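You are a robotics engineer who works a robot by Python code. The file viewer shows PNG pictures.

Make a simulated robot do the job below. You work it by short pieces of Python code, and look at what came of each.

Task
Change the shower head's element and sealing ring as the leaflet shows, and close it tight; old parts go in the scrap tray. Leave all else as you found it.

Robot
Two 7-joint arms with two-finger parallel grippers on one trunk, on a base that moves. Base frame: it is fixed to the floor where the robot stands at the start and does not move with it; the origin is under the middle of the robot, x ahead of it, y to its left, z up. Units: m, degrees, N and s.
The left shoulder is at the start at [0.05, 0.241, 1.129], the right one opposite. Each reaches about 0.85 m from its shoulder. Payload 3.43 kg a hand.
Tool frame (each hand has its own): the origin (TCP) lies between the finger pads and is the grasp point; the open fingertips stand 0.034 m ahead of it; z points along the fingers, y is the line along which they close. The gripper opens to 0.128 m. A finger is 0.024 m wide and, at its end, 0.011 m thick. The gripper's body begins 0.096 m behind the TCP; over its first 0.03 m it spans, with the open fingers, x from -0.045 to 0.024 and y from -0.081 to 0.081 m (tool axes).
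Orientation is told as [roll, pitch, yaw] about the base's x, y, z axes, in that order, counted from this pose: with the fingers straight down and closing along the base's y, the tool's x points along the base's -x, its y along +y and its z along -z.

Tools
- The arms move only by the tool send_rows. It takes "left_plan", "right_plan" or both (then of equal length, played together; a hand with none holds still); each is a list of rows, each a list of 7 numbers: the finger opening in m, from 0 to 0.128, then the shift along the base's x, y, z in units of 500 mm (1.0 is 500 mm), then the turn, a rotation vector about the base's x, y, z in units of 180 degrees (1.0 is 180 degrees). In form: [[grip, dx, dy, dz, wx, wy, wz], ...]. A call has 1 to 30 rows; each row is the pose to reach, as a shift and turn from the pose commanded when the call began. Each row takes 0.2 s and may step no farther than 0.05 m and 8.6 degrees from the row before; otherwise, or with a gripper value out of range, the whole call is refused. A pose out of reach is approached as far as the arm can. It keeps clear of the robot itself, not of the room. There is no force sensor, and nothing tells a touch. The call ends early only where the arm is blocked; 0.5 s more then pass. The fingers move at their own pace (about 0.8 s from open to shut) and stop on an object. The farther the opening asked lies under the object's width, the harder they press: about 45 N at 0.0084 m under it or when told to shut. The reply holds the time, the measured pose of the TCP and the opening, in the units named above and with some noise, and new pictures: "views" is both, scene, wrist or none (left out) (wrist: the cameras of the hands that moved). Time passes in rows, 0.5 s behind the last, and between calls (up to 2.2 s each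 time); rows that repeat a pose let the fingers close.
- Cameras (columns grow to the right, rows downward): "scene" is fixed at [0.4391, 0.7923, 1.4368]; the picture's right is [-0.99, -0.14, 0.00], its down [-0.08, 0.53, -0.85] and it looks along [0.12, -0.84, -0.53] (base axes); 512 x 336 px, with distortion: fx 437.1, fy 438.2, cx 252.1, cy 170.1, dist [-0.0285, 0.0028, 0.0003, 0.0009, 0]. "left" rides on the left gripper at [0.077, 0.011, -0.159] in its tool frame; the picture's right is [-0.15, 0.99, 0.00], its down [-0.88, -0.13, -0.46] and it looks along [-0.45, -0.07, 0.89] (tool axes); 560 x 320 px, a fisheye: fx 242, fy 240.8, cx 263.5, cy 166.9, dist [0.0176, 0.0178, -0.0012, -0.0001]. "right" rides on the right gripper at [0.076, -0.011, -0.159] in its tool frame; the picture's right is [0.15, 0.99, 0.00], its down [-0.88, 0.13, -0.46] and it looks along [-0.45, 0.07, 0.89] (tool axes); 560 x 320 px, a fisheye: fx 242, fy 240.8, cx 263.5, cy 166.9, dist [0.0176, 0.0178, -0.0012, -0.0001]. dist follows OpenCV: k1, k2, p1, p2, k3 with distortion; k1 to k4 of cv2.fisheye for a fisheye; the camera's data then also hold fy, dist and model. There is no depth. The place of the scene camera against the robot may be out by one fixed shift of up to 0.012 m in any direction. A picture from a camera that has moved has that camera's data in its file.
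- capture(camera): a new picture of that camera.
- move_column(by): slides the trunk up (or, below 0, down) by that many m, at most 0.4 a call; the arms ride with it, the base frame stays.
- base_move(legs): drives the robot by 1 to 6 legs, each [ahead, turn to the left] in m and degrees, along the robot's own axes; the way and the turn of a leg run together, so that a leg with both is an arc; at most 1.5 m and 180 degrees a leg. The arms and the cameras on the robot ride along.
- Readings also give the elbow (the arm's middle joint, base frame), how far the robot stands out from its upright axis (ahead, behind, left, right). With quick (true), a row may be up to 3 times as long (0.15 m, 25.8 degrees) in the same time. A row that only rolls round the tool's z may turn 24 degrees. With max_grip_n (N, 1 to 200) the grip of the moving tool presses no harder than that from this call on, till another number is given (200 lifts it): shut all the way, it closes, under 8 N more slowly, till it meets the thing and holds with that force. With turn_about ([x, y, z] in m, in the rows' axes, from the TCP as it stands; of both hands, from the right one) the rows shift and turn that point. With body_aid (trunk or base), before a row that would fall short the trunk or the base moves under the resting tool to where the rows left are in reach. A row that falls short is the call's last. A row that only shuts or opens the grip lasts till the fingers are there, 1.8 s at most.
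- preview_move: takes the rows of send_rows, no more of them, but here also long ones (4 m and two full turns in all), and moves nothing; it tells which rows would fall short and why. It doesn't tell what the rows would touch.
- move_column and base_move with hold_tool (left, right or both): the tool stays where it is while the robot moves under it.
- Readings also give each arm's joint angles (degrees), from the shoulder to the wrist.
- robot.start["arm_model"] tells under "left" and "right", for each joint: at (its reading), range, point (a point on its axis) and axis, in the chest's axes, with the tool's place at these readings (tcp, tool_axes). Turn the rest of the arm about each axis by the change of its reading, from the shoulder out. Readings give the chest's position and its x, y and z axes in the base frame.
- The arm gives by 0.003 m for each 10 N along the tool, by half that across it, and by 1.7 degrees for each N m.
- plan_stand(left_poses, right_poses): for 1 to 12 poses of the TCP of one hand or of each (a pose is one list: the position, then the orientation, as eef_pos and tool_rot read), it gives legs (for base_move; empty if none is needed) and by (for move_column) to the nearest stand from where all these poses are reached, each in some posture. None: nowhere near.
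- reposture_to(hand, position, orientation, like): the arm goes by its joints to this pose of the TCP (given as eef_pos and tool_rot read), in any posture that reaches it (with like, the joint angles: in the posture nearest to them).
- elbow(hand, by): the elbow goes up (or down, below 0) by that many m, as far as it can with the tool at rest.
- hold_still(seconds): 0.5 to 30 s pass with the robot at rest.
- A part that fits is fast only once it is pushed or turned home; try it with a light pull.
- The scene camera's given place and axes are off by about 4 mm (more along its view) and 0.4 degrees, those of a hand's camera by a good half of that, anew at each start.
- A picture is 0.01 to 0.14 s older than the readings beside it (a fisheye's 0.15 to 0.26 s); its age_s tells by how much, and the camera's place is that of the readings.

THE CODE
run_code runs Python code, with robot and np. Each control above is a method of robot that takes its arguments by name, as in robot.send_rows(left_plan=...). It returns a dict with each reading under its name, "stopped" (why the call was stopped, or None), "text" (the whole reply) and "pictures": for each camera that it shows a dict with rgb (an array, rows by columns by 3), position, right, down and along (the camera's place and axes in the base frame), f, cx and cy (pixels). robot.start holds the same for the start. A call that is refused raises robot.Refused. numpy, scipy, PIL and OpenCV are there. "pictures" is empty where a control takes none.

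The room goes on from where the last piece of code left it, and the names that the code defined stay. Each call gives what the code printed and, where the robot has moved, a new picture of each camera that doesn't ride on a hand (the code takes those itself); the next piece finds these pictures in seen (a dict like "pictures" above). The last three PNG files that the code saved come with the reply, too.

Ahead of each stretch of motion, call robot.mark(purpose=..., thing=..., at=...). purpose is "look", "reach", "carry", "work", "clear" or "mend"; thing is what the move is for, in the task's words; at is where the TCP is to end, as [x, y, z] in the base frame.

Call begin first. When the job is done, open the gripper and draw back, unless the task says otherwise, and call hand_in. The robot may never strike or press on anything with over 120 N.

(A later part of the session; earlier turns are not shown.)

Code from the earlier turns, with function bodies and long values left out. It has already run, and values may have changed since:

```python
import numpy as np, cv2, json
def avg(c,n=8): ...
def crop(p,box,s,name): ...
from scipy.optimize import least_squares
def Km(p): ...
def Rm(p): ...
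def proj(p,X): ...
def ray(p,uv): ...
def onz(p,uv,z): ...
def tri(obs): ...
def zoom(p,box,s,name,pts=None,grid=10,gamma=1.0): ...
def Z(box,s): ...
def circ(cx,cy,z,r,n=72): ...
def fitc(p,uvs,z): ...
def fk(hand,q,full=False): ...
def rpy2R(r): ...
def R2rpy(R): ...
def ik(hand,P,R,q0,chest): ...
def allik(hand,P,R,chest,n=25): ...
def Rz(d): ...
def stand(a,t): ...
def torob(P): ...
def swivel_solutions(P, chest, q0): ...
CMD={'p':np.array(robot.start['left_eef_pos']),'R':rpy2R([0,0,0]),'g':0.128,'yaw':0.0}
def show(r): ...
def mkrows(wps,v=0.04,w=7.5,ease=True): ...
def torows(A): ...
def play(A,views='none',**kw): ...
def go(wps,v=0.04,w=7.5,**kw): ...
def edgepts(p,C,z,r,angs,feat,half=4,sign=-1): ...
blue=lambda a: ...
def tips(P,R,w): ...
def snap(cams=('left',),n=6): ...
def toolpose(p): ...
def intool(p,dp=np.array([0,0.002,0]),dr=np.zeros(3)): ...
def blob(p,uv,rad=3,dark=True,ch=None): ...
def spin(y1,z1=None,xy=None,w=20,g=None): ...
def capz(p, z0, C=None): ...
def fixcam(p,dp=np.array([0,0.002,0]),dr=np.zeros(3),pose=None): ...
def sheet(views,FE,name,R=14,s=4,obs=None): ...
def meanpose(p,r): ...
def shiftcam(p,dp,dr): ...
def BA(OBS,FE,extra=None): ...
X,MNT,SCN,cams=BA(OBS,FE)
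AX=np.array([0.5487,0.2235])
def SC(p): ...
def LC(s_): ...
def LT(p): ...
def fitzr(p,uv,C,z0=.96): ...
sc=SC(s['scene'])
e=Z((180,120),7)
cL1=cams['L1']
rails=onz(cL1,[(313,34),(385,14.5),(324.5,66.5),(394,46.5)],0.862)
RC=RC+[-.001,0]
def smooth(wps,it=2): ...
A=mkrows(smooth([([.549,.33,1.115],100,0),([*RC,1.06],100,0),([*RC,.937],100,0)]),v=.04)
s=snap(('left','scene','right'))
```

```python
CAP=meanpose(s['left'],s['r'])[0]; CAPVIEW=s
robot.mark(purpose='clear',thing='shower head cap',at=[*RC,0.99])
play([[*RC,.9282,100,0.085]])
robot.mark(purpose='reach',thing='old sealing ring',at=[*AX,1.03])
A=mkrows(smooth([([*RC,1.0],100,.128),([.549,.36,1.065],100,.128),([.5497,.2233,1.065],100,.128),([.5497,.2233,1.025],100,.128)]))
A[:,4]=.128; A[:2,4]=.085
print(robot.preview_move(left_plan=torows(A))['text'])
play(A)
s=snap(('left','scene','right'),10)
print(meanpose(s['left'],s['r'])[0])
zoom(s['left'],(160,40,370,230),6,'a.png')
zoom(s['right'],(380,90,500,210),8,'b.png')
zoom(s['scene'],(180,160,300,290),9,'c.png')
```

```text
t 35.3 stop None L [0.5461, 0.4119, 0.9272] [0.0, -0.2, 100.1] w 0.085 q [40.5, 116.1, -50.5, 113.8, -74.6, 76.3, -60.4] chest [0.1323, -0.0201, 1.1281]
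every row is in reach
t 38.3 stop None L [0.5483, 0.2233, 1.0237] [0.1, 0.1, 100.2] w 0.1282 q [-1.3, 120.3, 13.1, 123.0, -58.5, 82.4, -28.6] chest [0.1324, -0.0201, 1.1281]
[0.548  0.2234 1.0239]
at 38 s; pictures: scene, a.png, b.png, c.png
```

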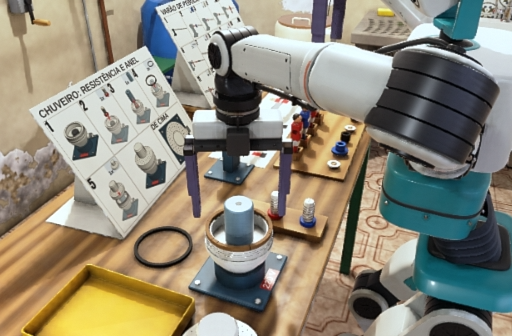

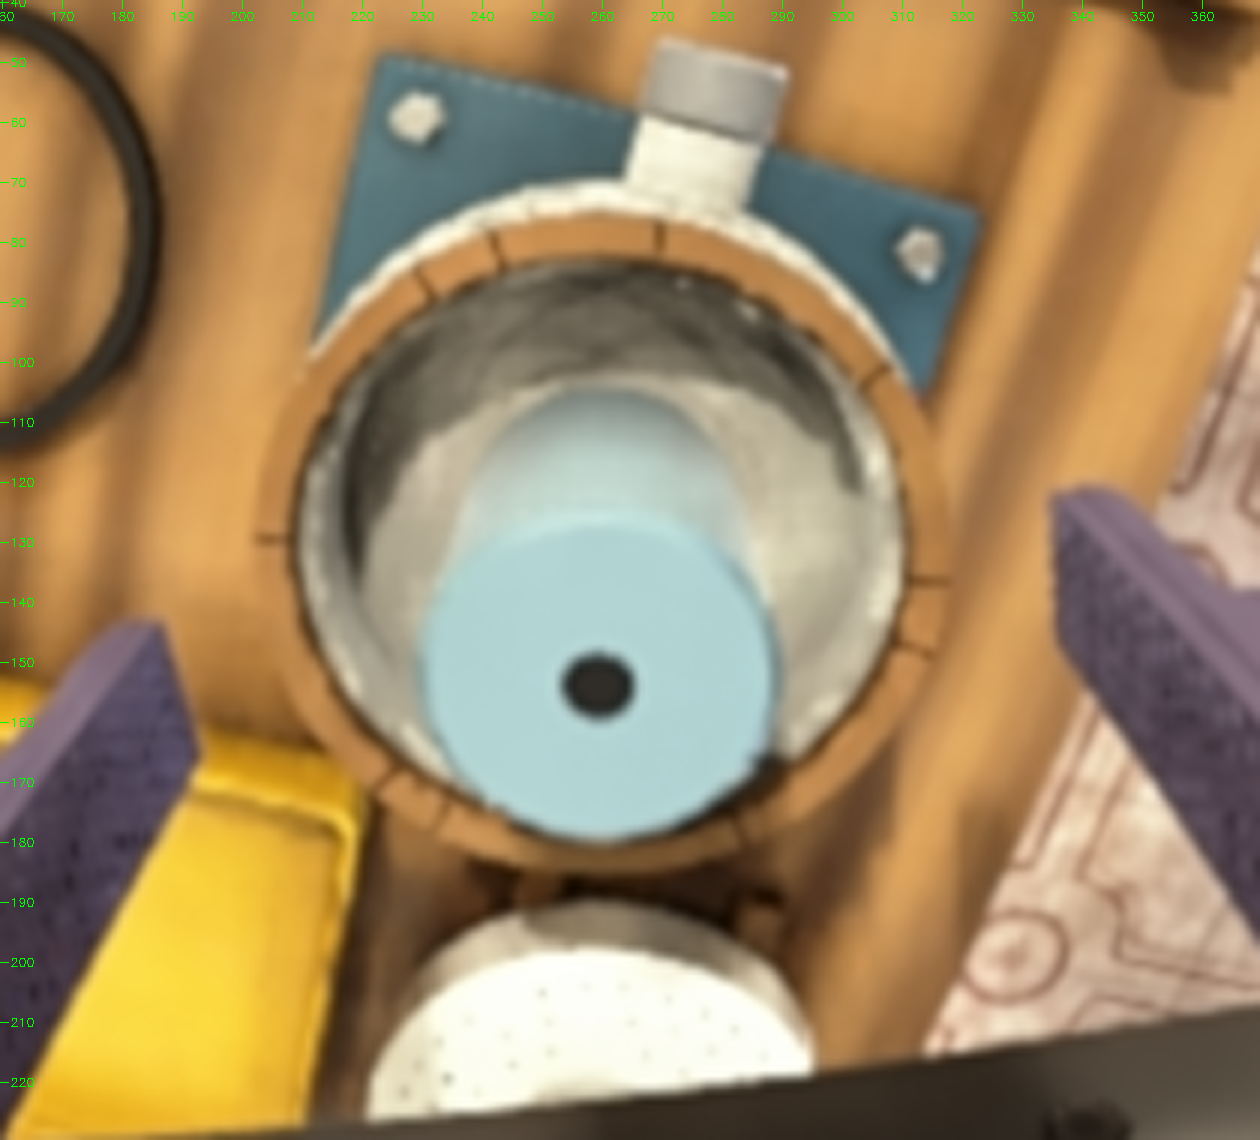

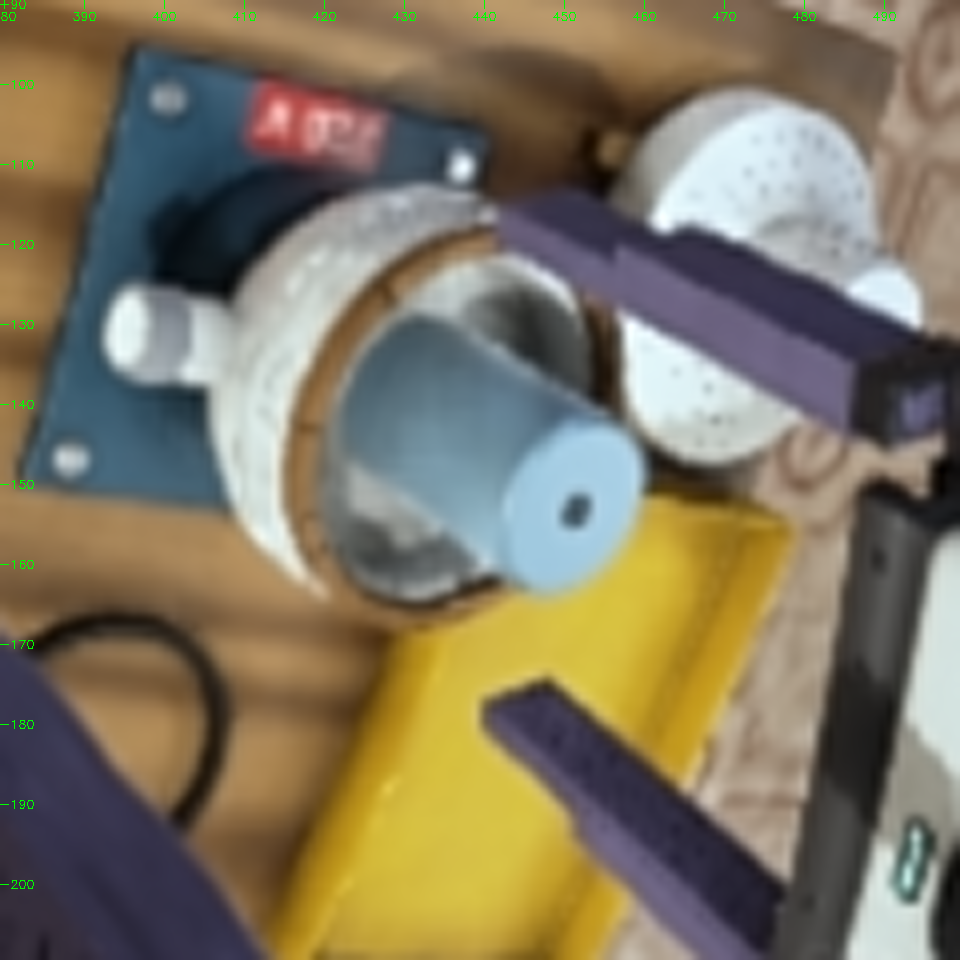

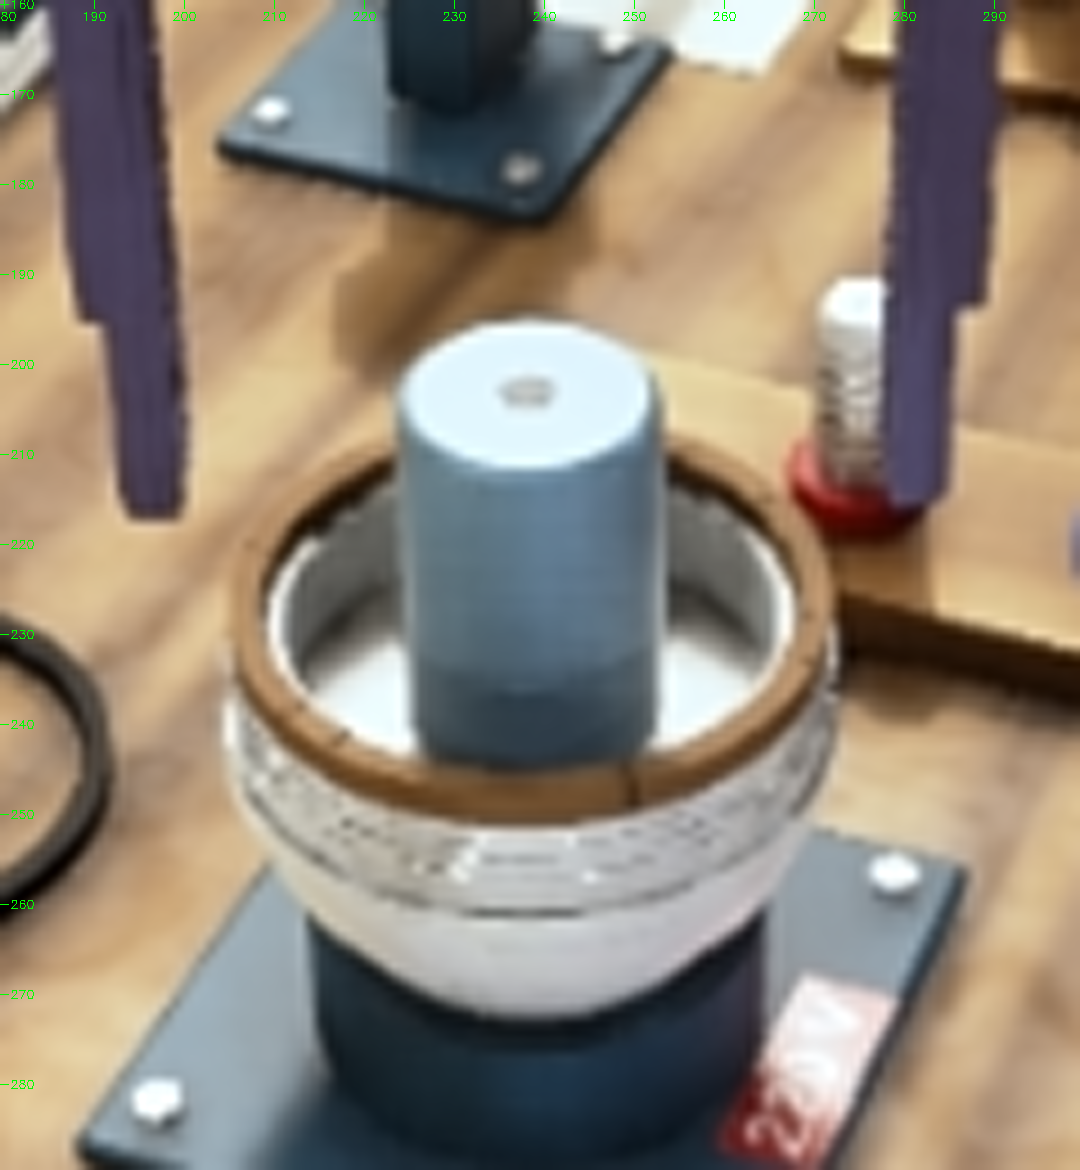

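```python
RINGVIEW=s
lc=LC(s); sc=SC(s['scene']); lt=LT(s['left'])
e=Z((160,40),6); g=Z((180,160),9)
print('sleeve hole',tri([(lc,e(598,685)),(sc,g(527,392))]))
print('crack1',tri([(lc,e(740,830)),(sc,g(632,778))]))
print('crack2',tri([(lc,e(440,822)),(sc,g(340,735))]))
print('crack3',tri([(lc,e(390,780)),(sc,g(297,708))]))
print('crack4',tri([(lc,e(272,540)),(sc,g(250,545))]))
print('crack5',tri([(lc,e(915,648)),(sc,g(808,665))]))
ro=[e(*x) for x in [(254,540),(275,430),(335,330),(420,260),(495,228),(600,211),(662,217),(780,262),(890,362),(948,500),(949,582),(936,655),(880,750),(755,850),(600,875),(430,838),(375,793),(290,680)]]
ri=[e(*x) for x in [(292,540),(330,405),(440,303),(505,270),(600,256),(662,258),(770,305),(860,390),(905,500),(908,582),(895,642),(835,735),(400,765),(320,665)]]
for z in [.961,.963,.965]: print(z,fitc(lc,ro,z),fitc(lc,ri,z), fitc(lt,ro,z-1.024))
sl=[e(*x) for x in [(420,660),(445,590),(510,540),(600,520),(700,545),(760,600),(781,680),(755,765),(690,822),(600,843),(500,815),(440,750)]]
print('sleeve',fitc(lc,sl,1.01),fitc(lt,sl,1.01-1.024))
P,R=meanpose(s['left'],s['r'])
tp=np.array([P+R@np.array([sx*.012,sy*(.064+t),.034]) for sx in(-1,1) for sy in(-1,1) for t in (0,.011)])
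zoom(sc,(180,190,300,280),12,'c.png',pts=np.r_[tp,circ(*AX,.963,.058),circ(*AX,.957,.058)])
```

```text
sleeve hole (array([0.5488, 0.2236, 1.0099]), [array([ 0.3, -0. ]), array([-0.2, -0. ])])
crack1 (array([0.523 , 0.2716, 0.9629]), [array([ 0.8, -0.1]), array([-0.6,  0. ])])
crack2 (array([0.5758, 0.2702, 0.965 ]), [array([ 0.5, -0.1]), array([-0.3, -0.1])])
crack3 (array([0.585 , 0.2629, 0.9638]), [array([ 0.1, -0. ]), array([-0., -0.])])
crack4 (array([0.6033, 0.2192, 0.9643]), [array([-0.7,  0.1]), array([0.4, 0.1])])
crack5 (array([0.4955, 0.2362, 0.9623]), [array([ 0.9, -0.1]), array([-0.5,  0.1])])
0.961 (array([0.549, 0.225]), np.float64(0.05802698331287065), np.float64(0.0005788855658960234)) (array([0.5493, 0.2241]), np.float64(0.0507245970877974), np.float64(0.0002691160753279916)) (array([ 0.0016, -0.0014]), np.float64(0.05808883643554478), np.float64(0.0005919414205070792))
0.963 (array([0.549 , 0.2243]), np.float64(0.057508537379814505), np.float64(0.0005737134743929192)) (array([0.5493, 0.2234]), np.float64(0.050271394809048096), np.float64(0.00026671163989454457)) (array([ 0.0009, -0.0013]), np.float64(0.057569541335336226), np.float64(0.000586649658816846))
0.965 (array([0.549 , 0.2236]), np.float64(0.05699009144675971), np.float64(0.0005685413828897944)) (array([0.5493, 0.2227]), np.float64(0.04981819253030364), np.float64(0.00026430720446107966)) (array([ 0.0002, -0.0012]), np.float64(0.05705024623512765), np.float64(0.0005813578971266141))
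sleeve (array([0.5488, 0.2241]), np.float64(0.023758647291723767), np.float64(0.0002638865335773258)) (array([ 0.0006, -0.001 ]), np.float64(0.023789973363262443), np.float64(0.0002567465126191902))
at 38 s; pictures: c.png
```

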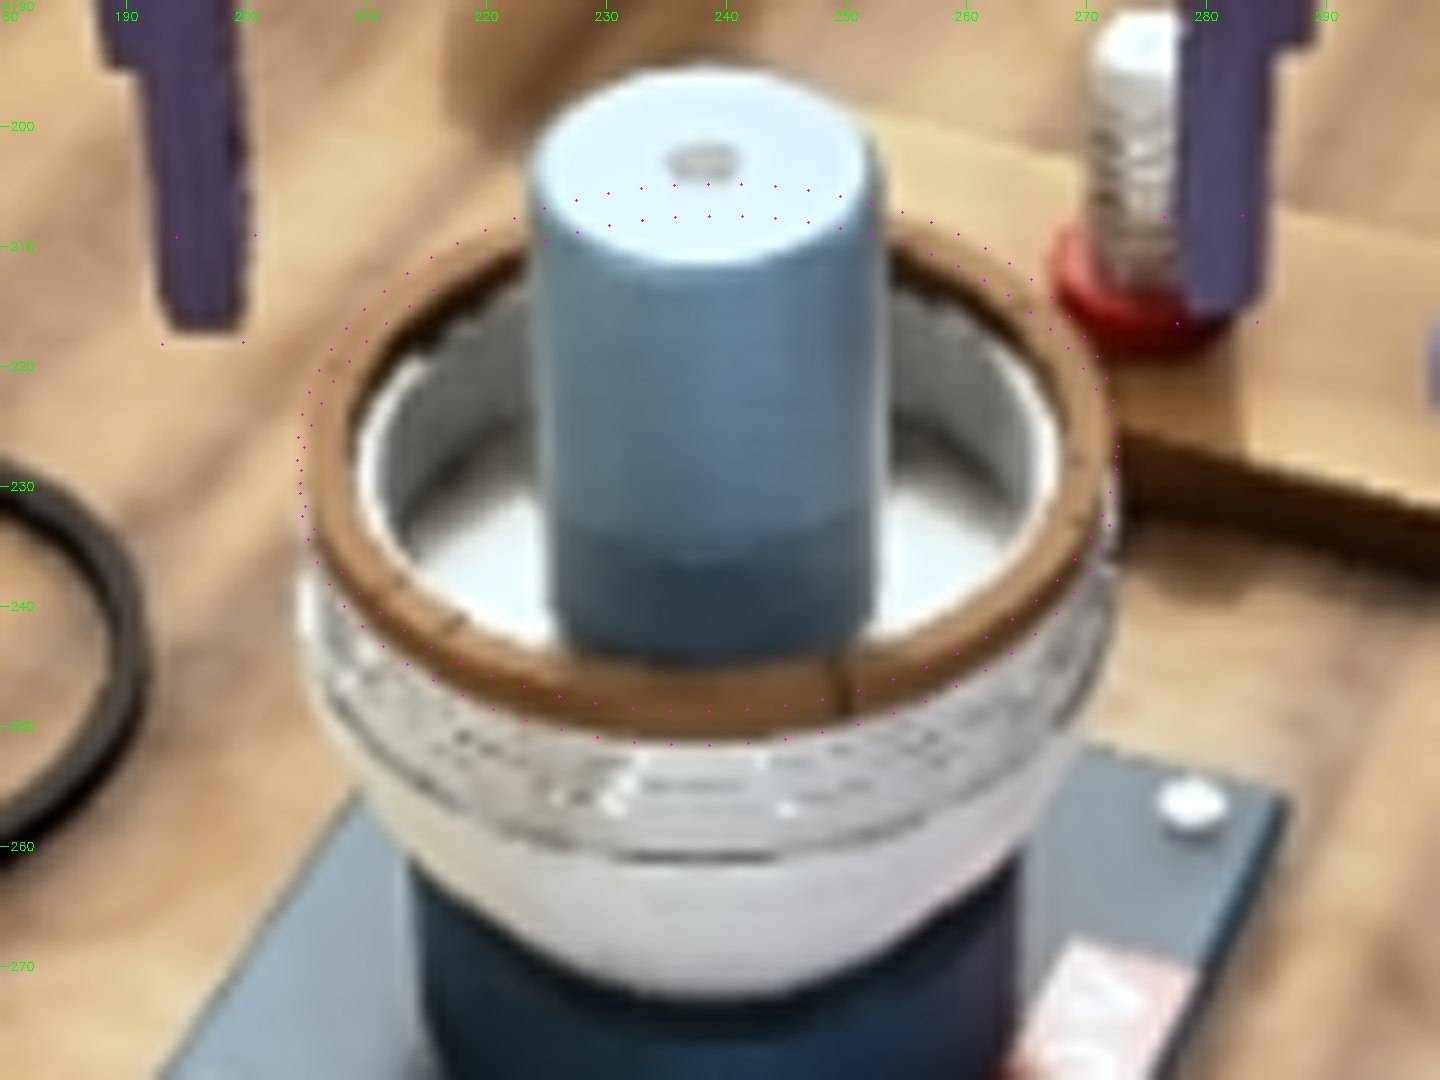

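```python
HC=np.array([0.5507,0.2239])
robot.mark(purpose='reach',thing='old sealing ring',at=[*AX,0.992])
go([([*HC,0.993],100,.128)],v=.015)
s=snap(('left','scene','right'),10)
P,R=meanpose(s['left'],s['r']); print(P)
tp=np.array([P+R@np.array([sx*.012,sy*(.064+t),.034]) for sx in(-1,0,1) for sy in(-1,1) for t in (0,.011)])
zoom(SC(s['scene']),(180,190,300,280),12,'c.png',pts=np.r_[tp,circ(*AX,.9635,.057),circ(*AX,.958,.057)])
zoom(LT(s['left']),(160,60,370,230),6,'a.png',pts=circ(0,0,.9635-P[2],.057))
zoom(s['right'],(380,90,500,210),8,'b.png')
```

```text
t 39.6 stop None L [0.5488, 0.2239, 0.9916] [0.0, 0.1, 100.1] w 0.1282 q [-4.1, 118.8, 10.8, 124.9, -62.8, 78.5, -27.6] chest [0.1323, -0.0201, 1.1281]
[0.5498 0.2246 0.9919]
at 40 s; pictures: scene, c.png, a.png, b.png
```

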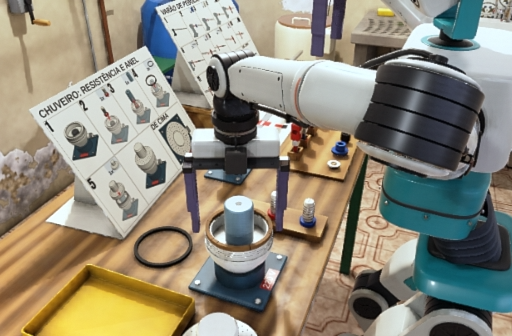

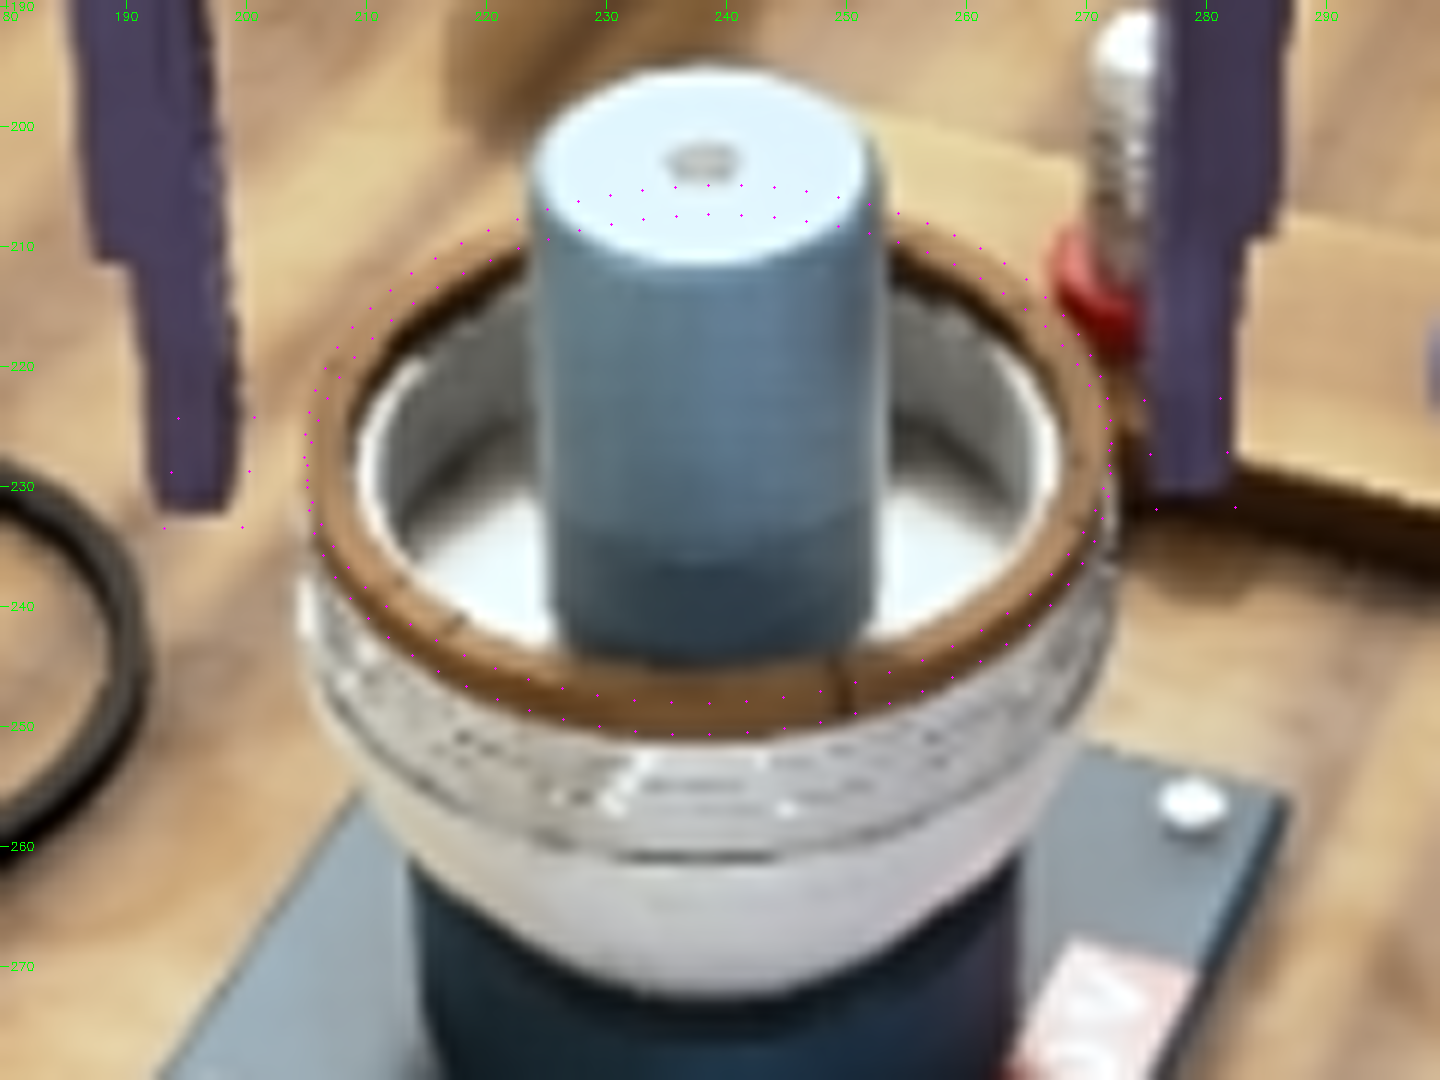

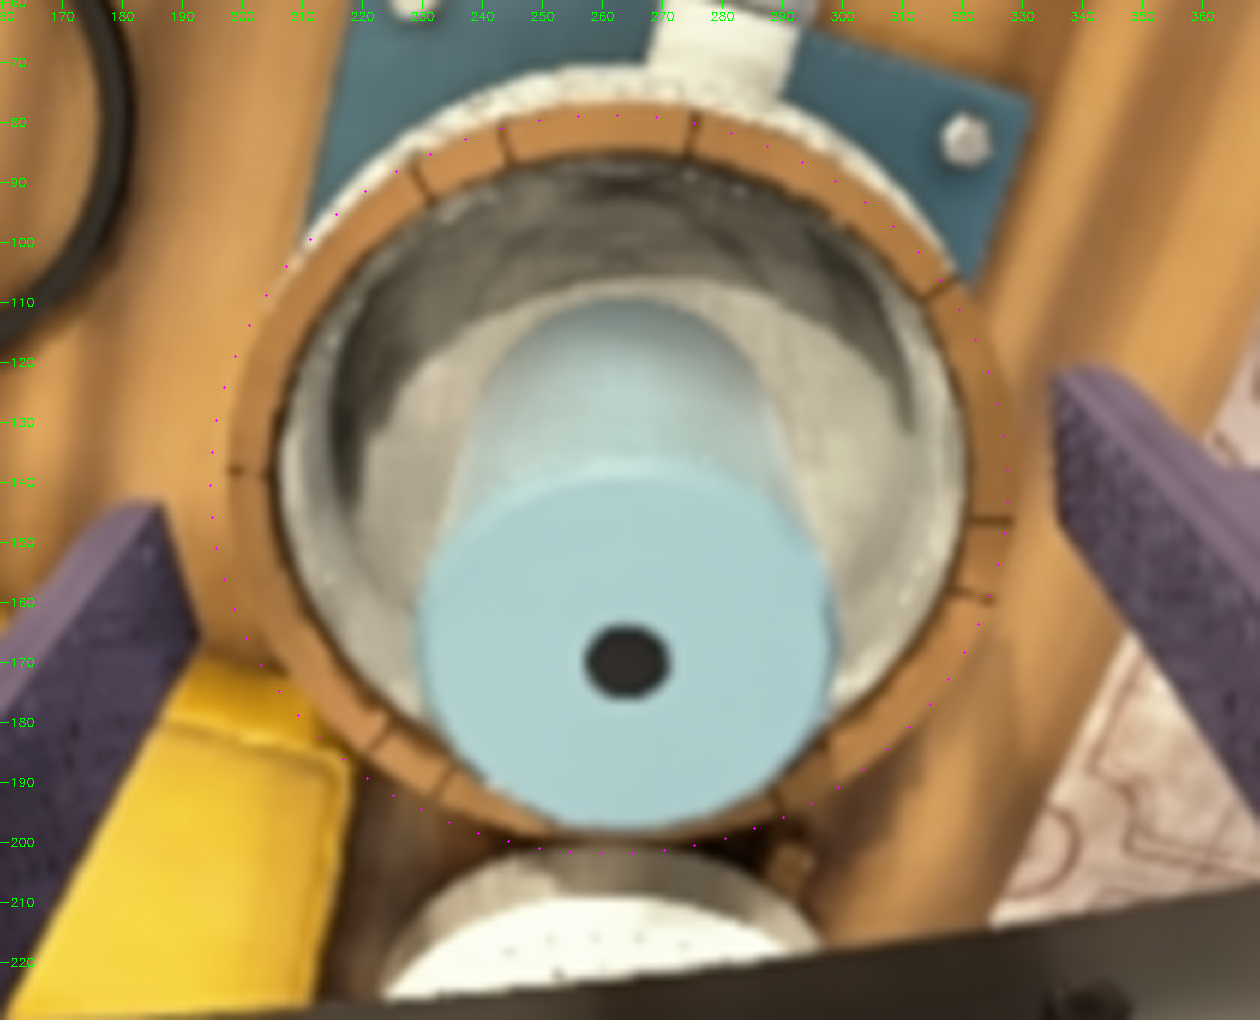

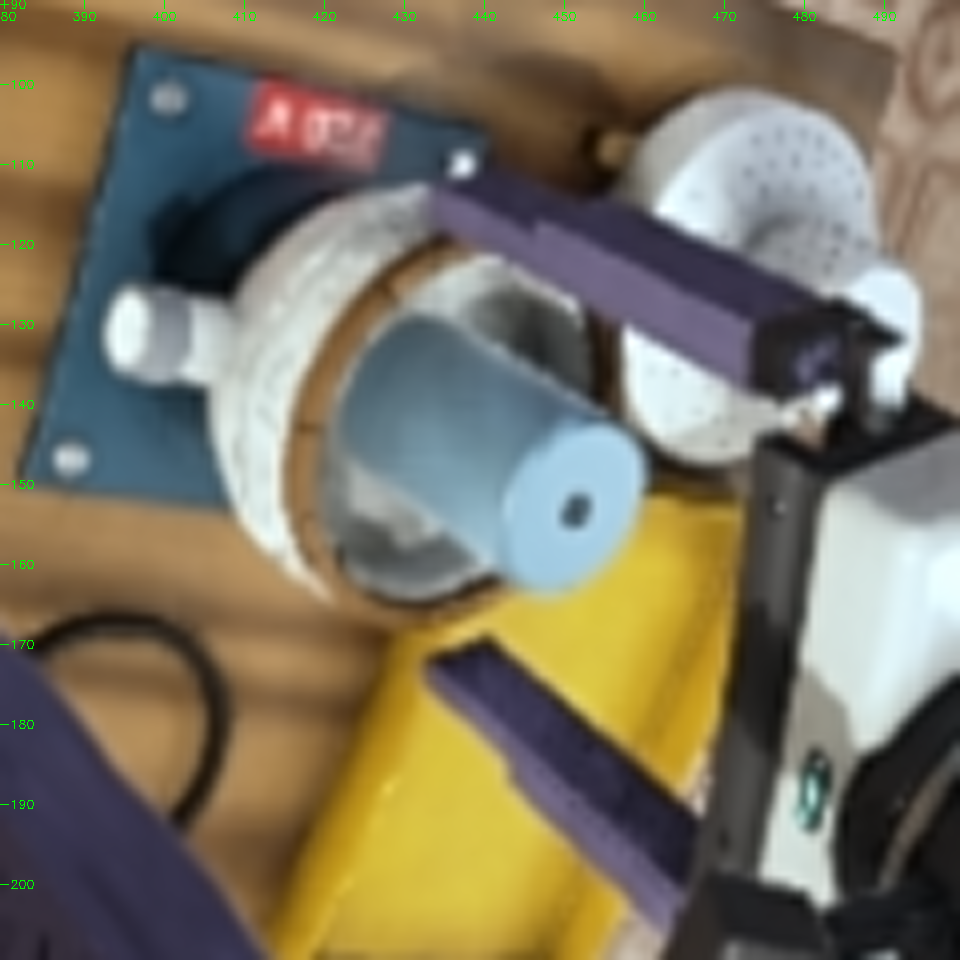

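```python
HC=np.array([0.5495,0.2226])
robot.mark(purpose='work',thing='take the old sealing ring off',at=[*AX,1.07])
play([[*HC,.992,100,.128],[*HC,.992,100,0.0]],max_grip_n=20)
s=snap(('left','scene'),8); P,R=meanpose(s['left'],s['r']); print(P)
RG=s
go([([*HC,1.004],100,0.0)],v=.005)
s=snap(('left','scene'),8); P,R=meanpose(s['left'],s['r']); print(P)
zoom(SC(s['scene']),(180,190,300,280),12,'c.png')
zoom(LT(s['left']),(160,60,370,230),6,'a.png',pts=circ(0,0,-.0275,.057))
```

```text
t 41.2 stop None L [0.5493, 0.223, 0.9914] [0.0, 0.1, 100.1] w 0.113 q [-4.1, 118.9, 10.9, 125.1, -62.8, 78.4, -27.3] chest [0.1323, -0.0201, 1.1281]
[0.549  0.2232 0.9918]
t 42.5 stop None L [0.548, 0.2229, 1.0049] [0.0, 0.0, 100.1] w 0.113 q [-3.3, 119.6, 12.0, 124.5, -61.0, 79.8, -27.7] chest [0.1324, -0.0202, 1.1281]
[0.5483 0.2234 1.0047]
at 43 s; pictures: scene, c.png, a.png
```

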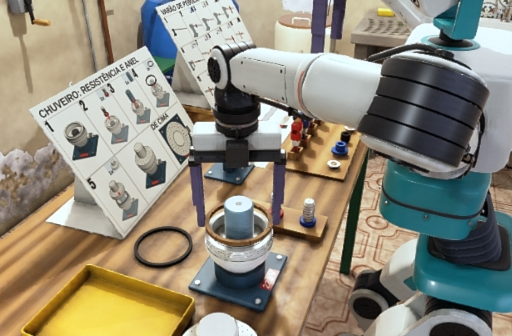

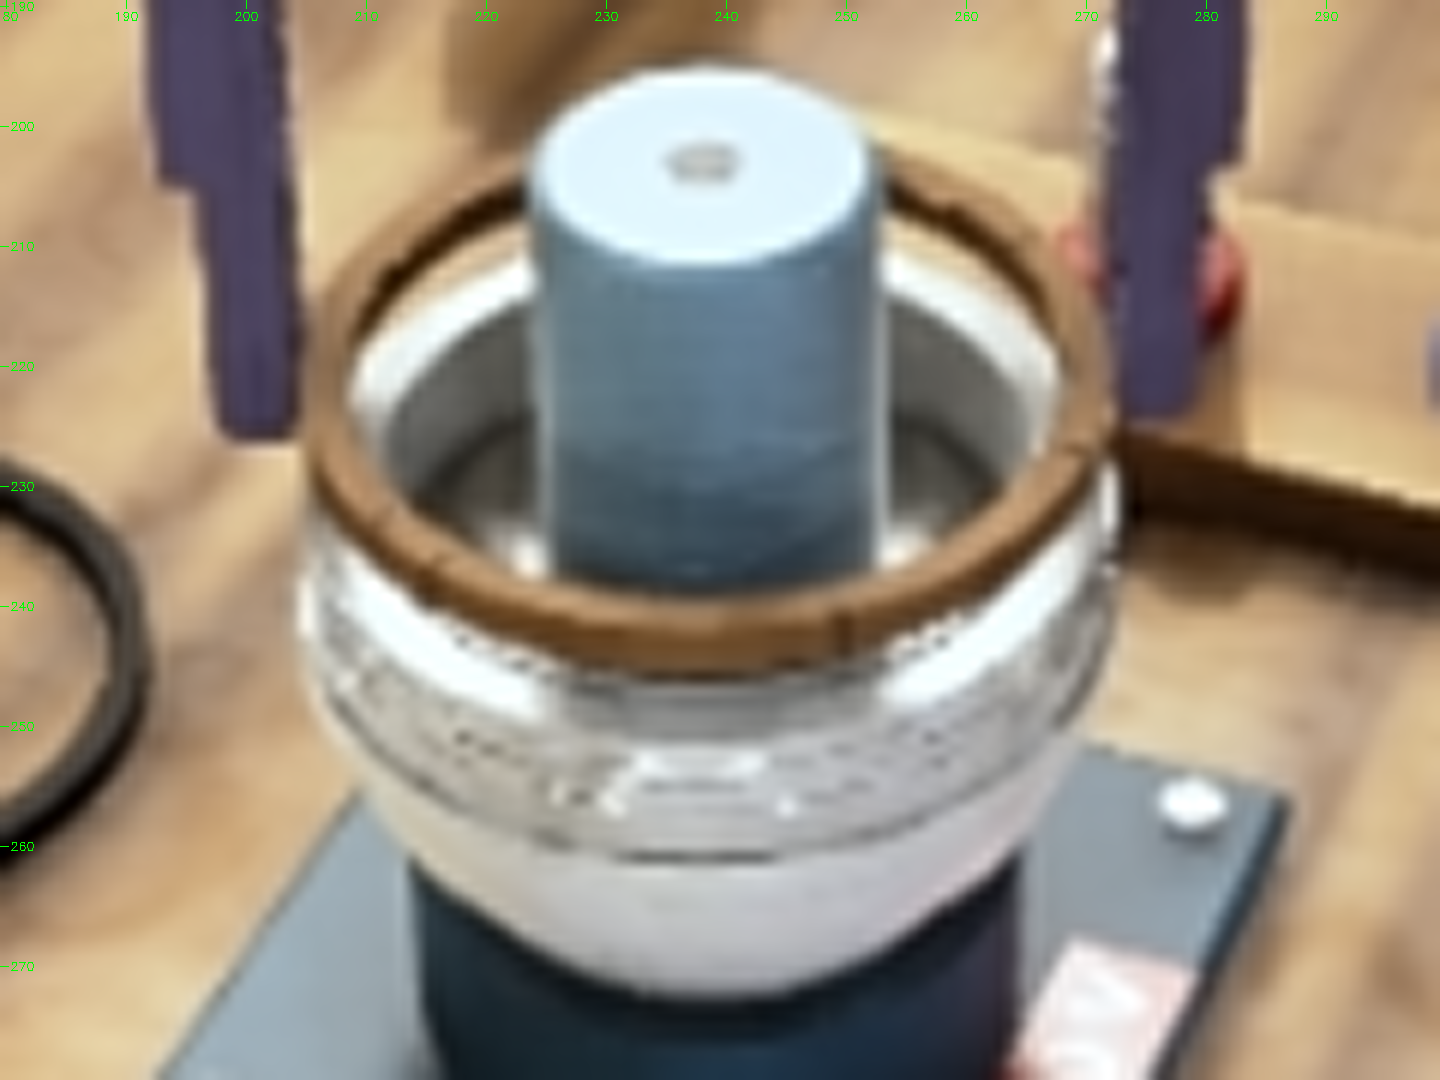

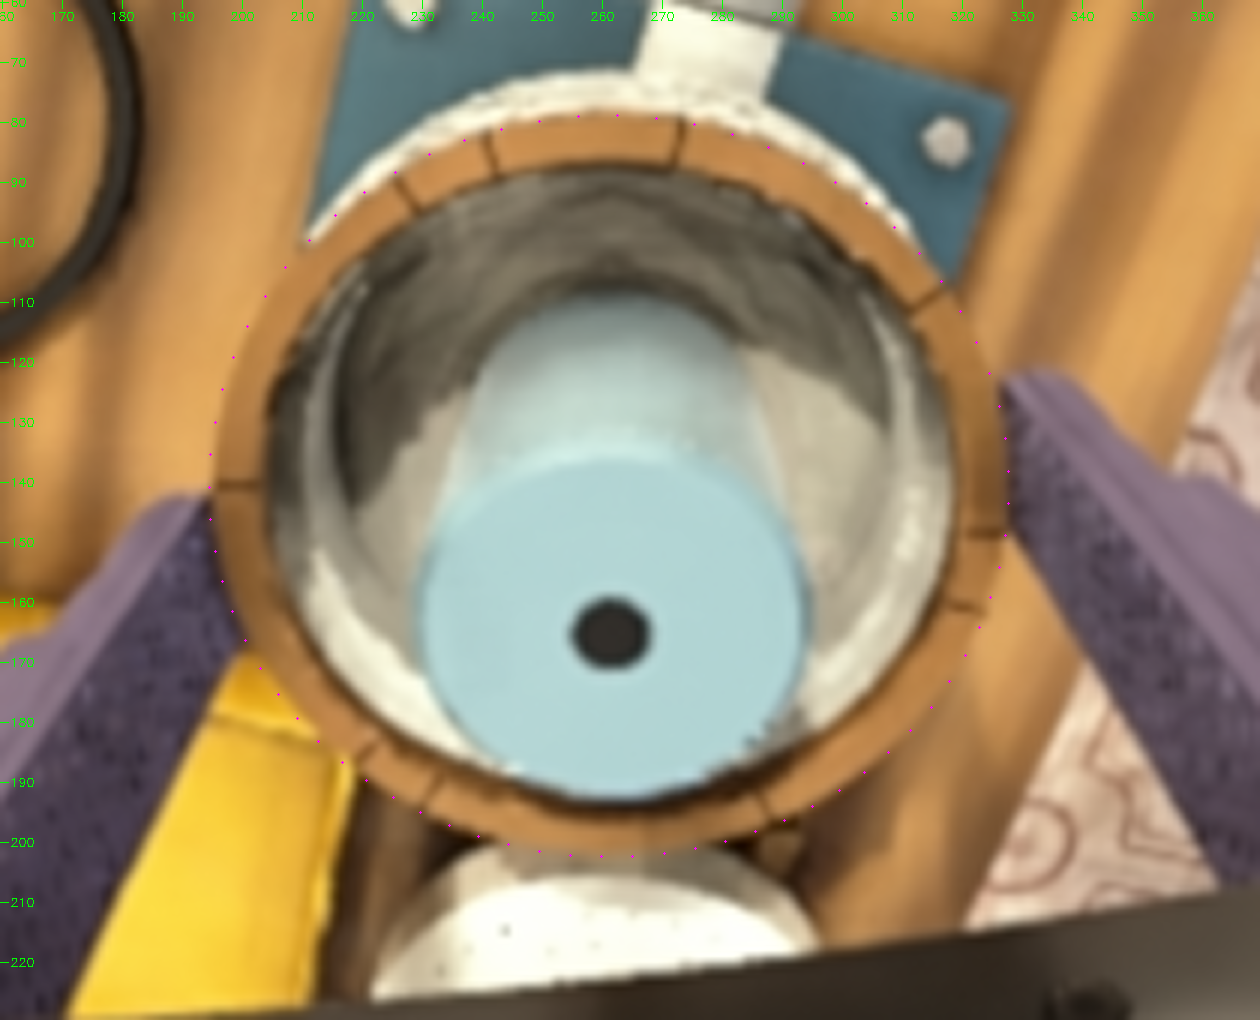

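```python
TR=np.array([0.738,0.365])
robot.mark(purpose='carry',thing='old sealing ring to the scrap tray',at=[*TR,0.891])
A=mkrows(smooth([([*HC,1.075],100,0),([.60,.262,1.08],94,0),([*TR,1.02],77,0),([*TR,.892],77,0)]),v=.035)
print(A.round(3)); t=robot.preview_move(left_plan=torows(A))['text']; print(t)
if t.startswith('every'):
    play(A)
    s=snap(('left','scene'),8); P,R=meanpose(s['left'],s['r']); print(P)
    zoom(SC(s['scene']),(0,170,300,336),5,'c.png')
    zoom(LT(s['left']),(80,20,460,240),4,'a.png',grid=20)
```

```text
[[  0.55    0.223   1.019 100.      0.   ]
 [  0.55    0.223   1.048  99.919   0.   ]
 [  0.564   0.234   1.074  98.289   0.   ]
 [  0.59    0.254   1.077  95.16    0.   ]
 [  0.616   0.274   1.07   91.95    0.   ]
 [  0.642   0.294   1.061  88.767   0.   ]
 [  0.668   0.313   1.05   85.608   0.   ]
 [  0.693   0.331   1.037  82.541   0.   ]
 [  0.715   0.348   1.019  79.785   0.   ]
 [  0.731   0.36    0.992  77.836   0.   ]
 [  0.738   0.365   0.96   77.      0.   ]
 [  0.738   0.365   0.926  77.      0.   ]
 [  0.738   0.365   0.902  77.      0.   ]
 [  0.738   0.365   0.892  77.      0.   ]]
every row is in reach
t 45.7 stop None L [0.7383, 0.3656, 0.8912] [0.0, -0.2, 77.2] w 0.113 q [-49.2, 121.8, 22.2, 72.1, -59.2, 68.9, -90.8] chest [0.1334, -0.0195, 1.1299]
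[0.738  0.3654 0.8916]
at 46 s; pictures: scene, c.png, a.png
```

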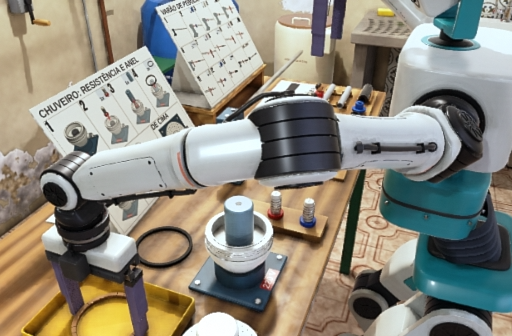

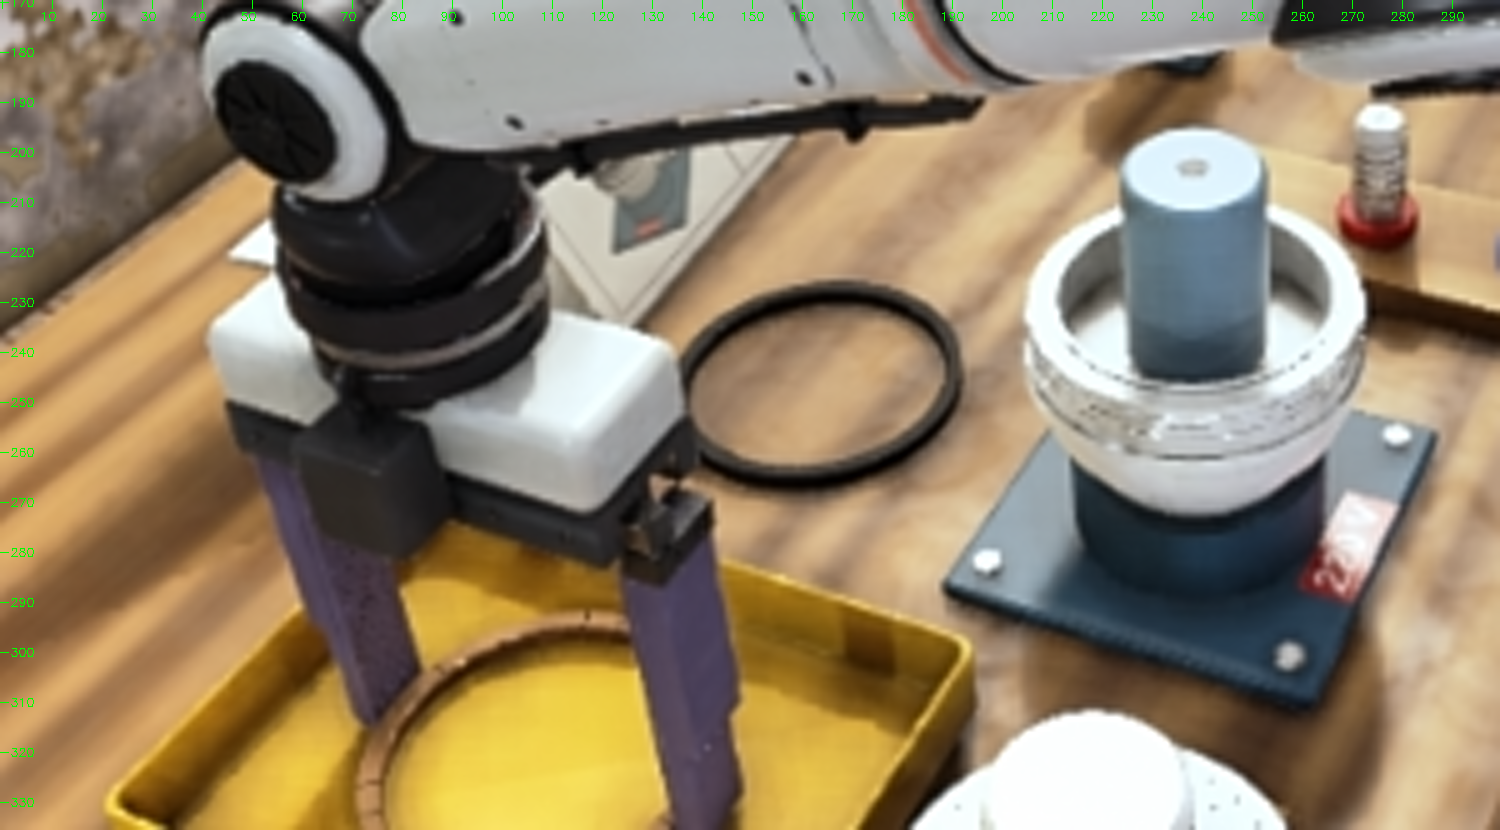

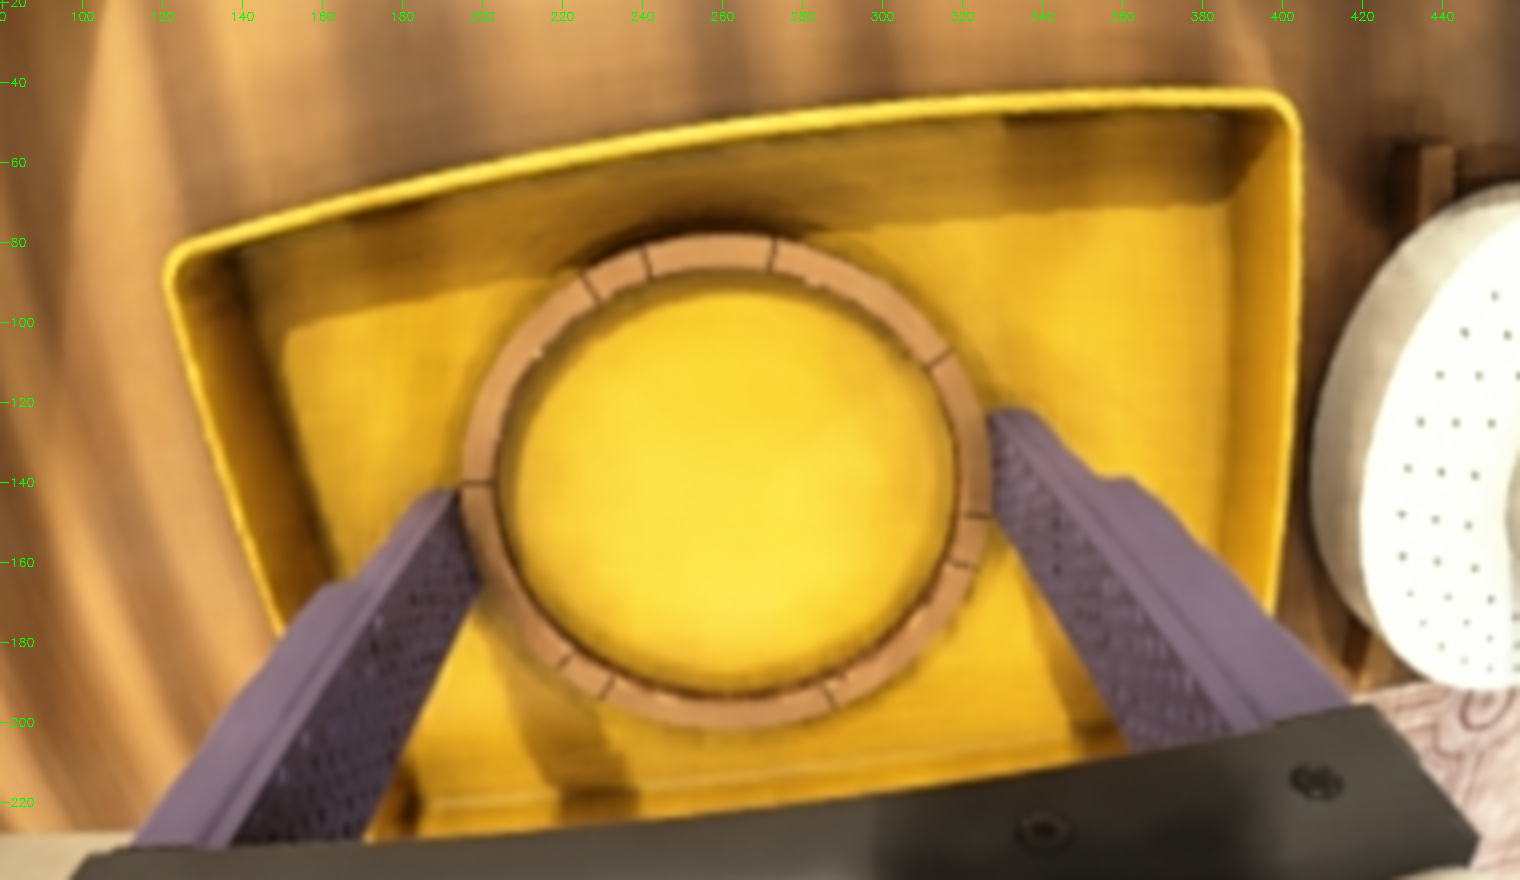

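```python
play([[*TR,.889,77,0],[*TR,.889,77,.128]])
robot.mark(purpose='reach',thing='sleeve over the element',at=[*AX,1.005])
A=mkrows(smooth([([*TR,1.01],77,.128),([.63,.285,1.075],90,.128),([*HC,1.08],100,.128),([*HC,1.035],100,.128)]),v=.04)
A[:,4]=np.where(A[:,2]>.96,.075,.128)
print(A.round(3)); t=robot.preview_move(left_plan=torows(A))['text']; print(t)
if t.startswith('every'):
    play(A)
    s=snap(('left','scene'),10); P,R=meanpose(s['left'],s['r']); print(P)
    zoom(SC(s['scene']),(0,170,300,336),5,'c.png')
    zoom(LT(s['left']),(170,40,350,200),7,'a.png',gamma=2.2,pts=circ(0,0,1.01-P[2],.024))
```

```text
t 46.4 stop None L [0.7367, 0.3645, 0.8879] [0.0, -0.2, 77.2] w 0.1275 q [-49.4, 121.8, 22.1, 72.4, -59.3, 68.4, -90.7] chest [0.1336, -0.0194, 1.1297]
[[  0.738   0.365   0.906  77.      0.128]
 [  0.738   0.365   0.938  77.      0.128]
 [  0.734   0.362   0.976  77.44    0.075]
 [  0.721   0.352   1.009  79.042   0.075]
 [  0.698   0.336   1.034  81.792   0.075]
 [  0.671   0.315   1.05   85.081   0.075]
 [  0.643   0.294   1.064  88.509   0.075]
 [  0.613   0.272   1.074  92.078   0.075]
 [  0.584   0.249   1.078  95.762   0.075]
 [  0.555   0.226   1.071  99.378   0.075]
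 [  0.55    0.223   1.046 100.      0.075]
 [  0.55    0.223   1.035 100.      0.075]]
every row is in reach
t 49.3 stop None L [0.5476, 0.2224, 1.0331] [-0.3, 0.1, 100.1] w 0.084 q [-0.6, 121.8, 13.2, 122.0, -56.8, 82.7, -29.7] chest [0.1346, -0.0194, 1.1284]
[0.548  0.2226 1.0331]
at 49 s; pictures: scene, c.png, a.png
```

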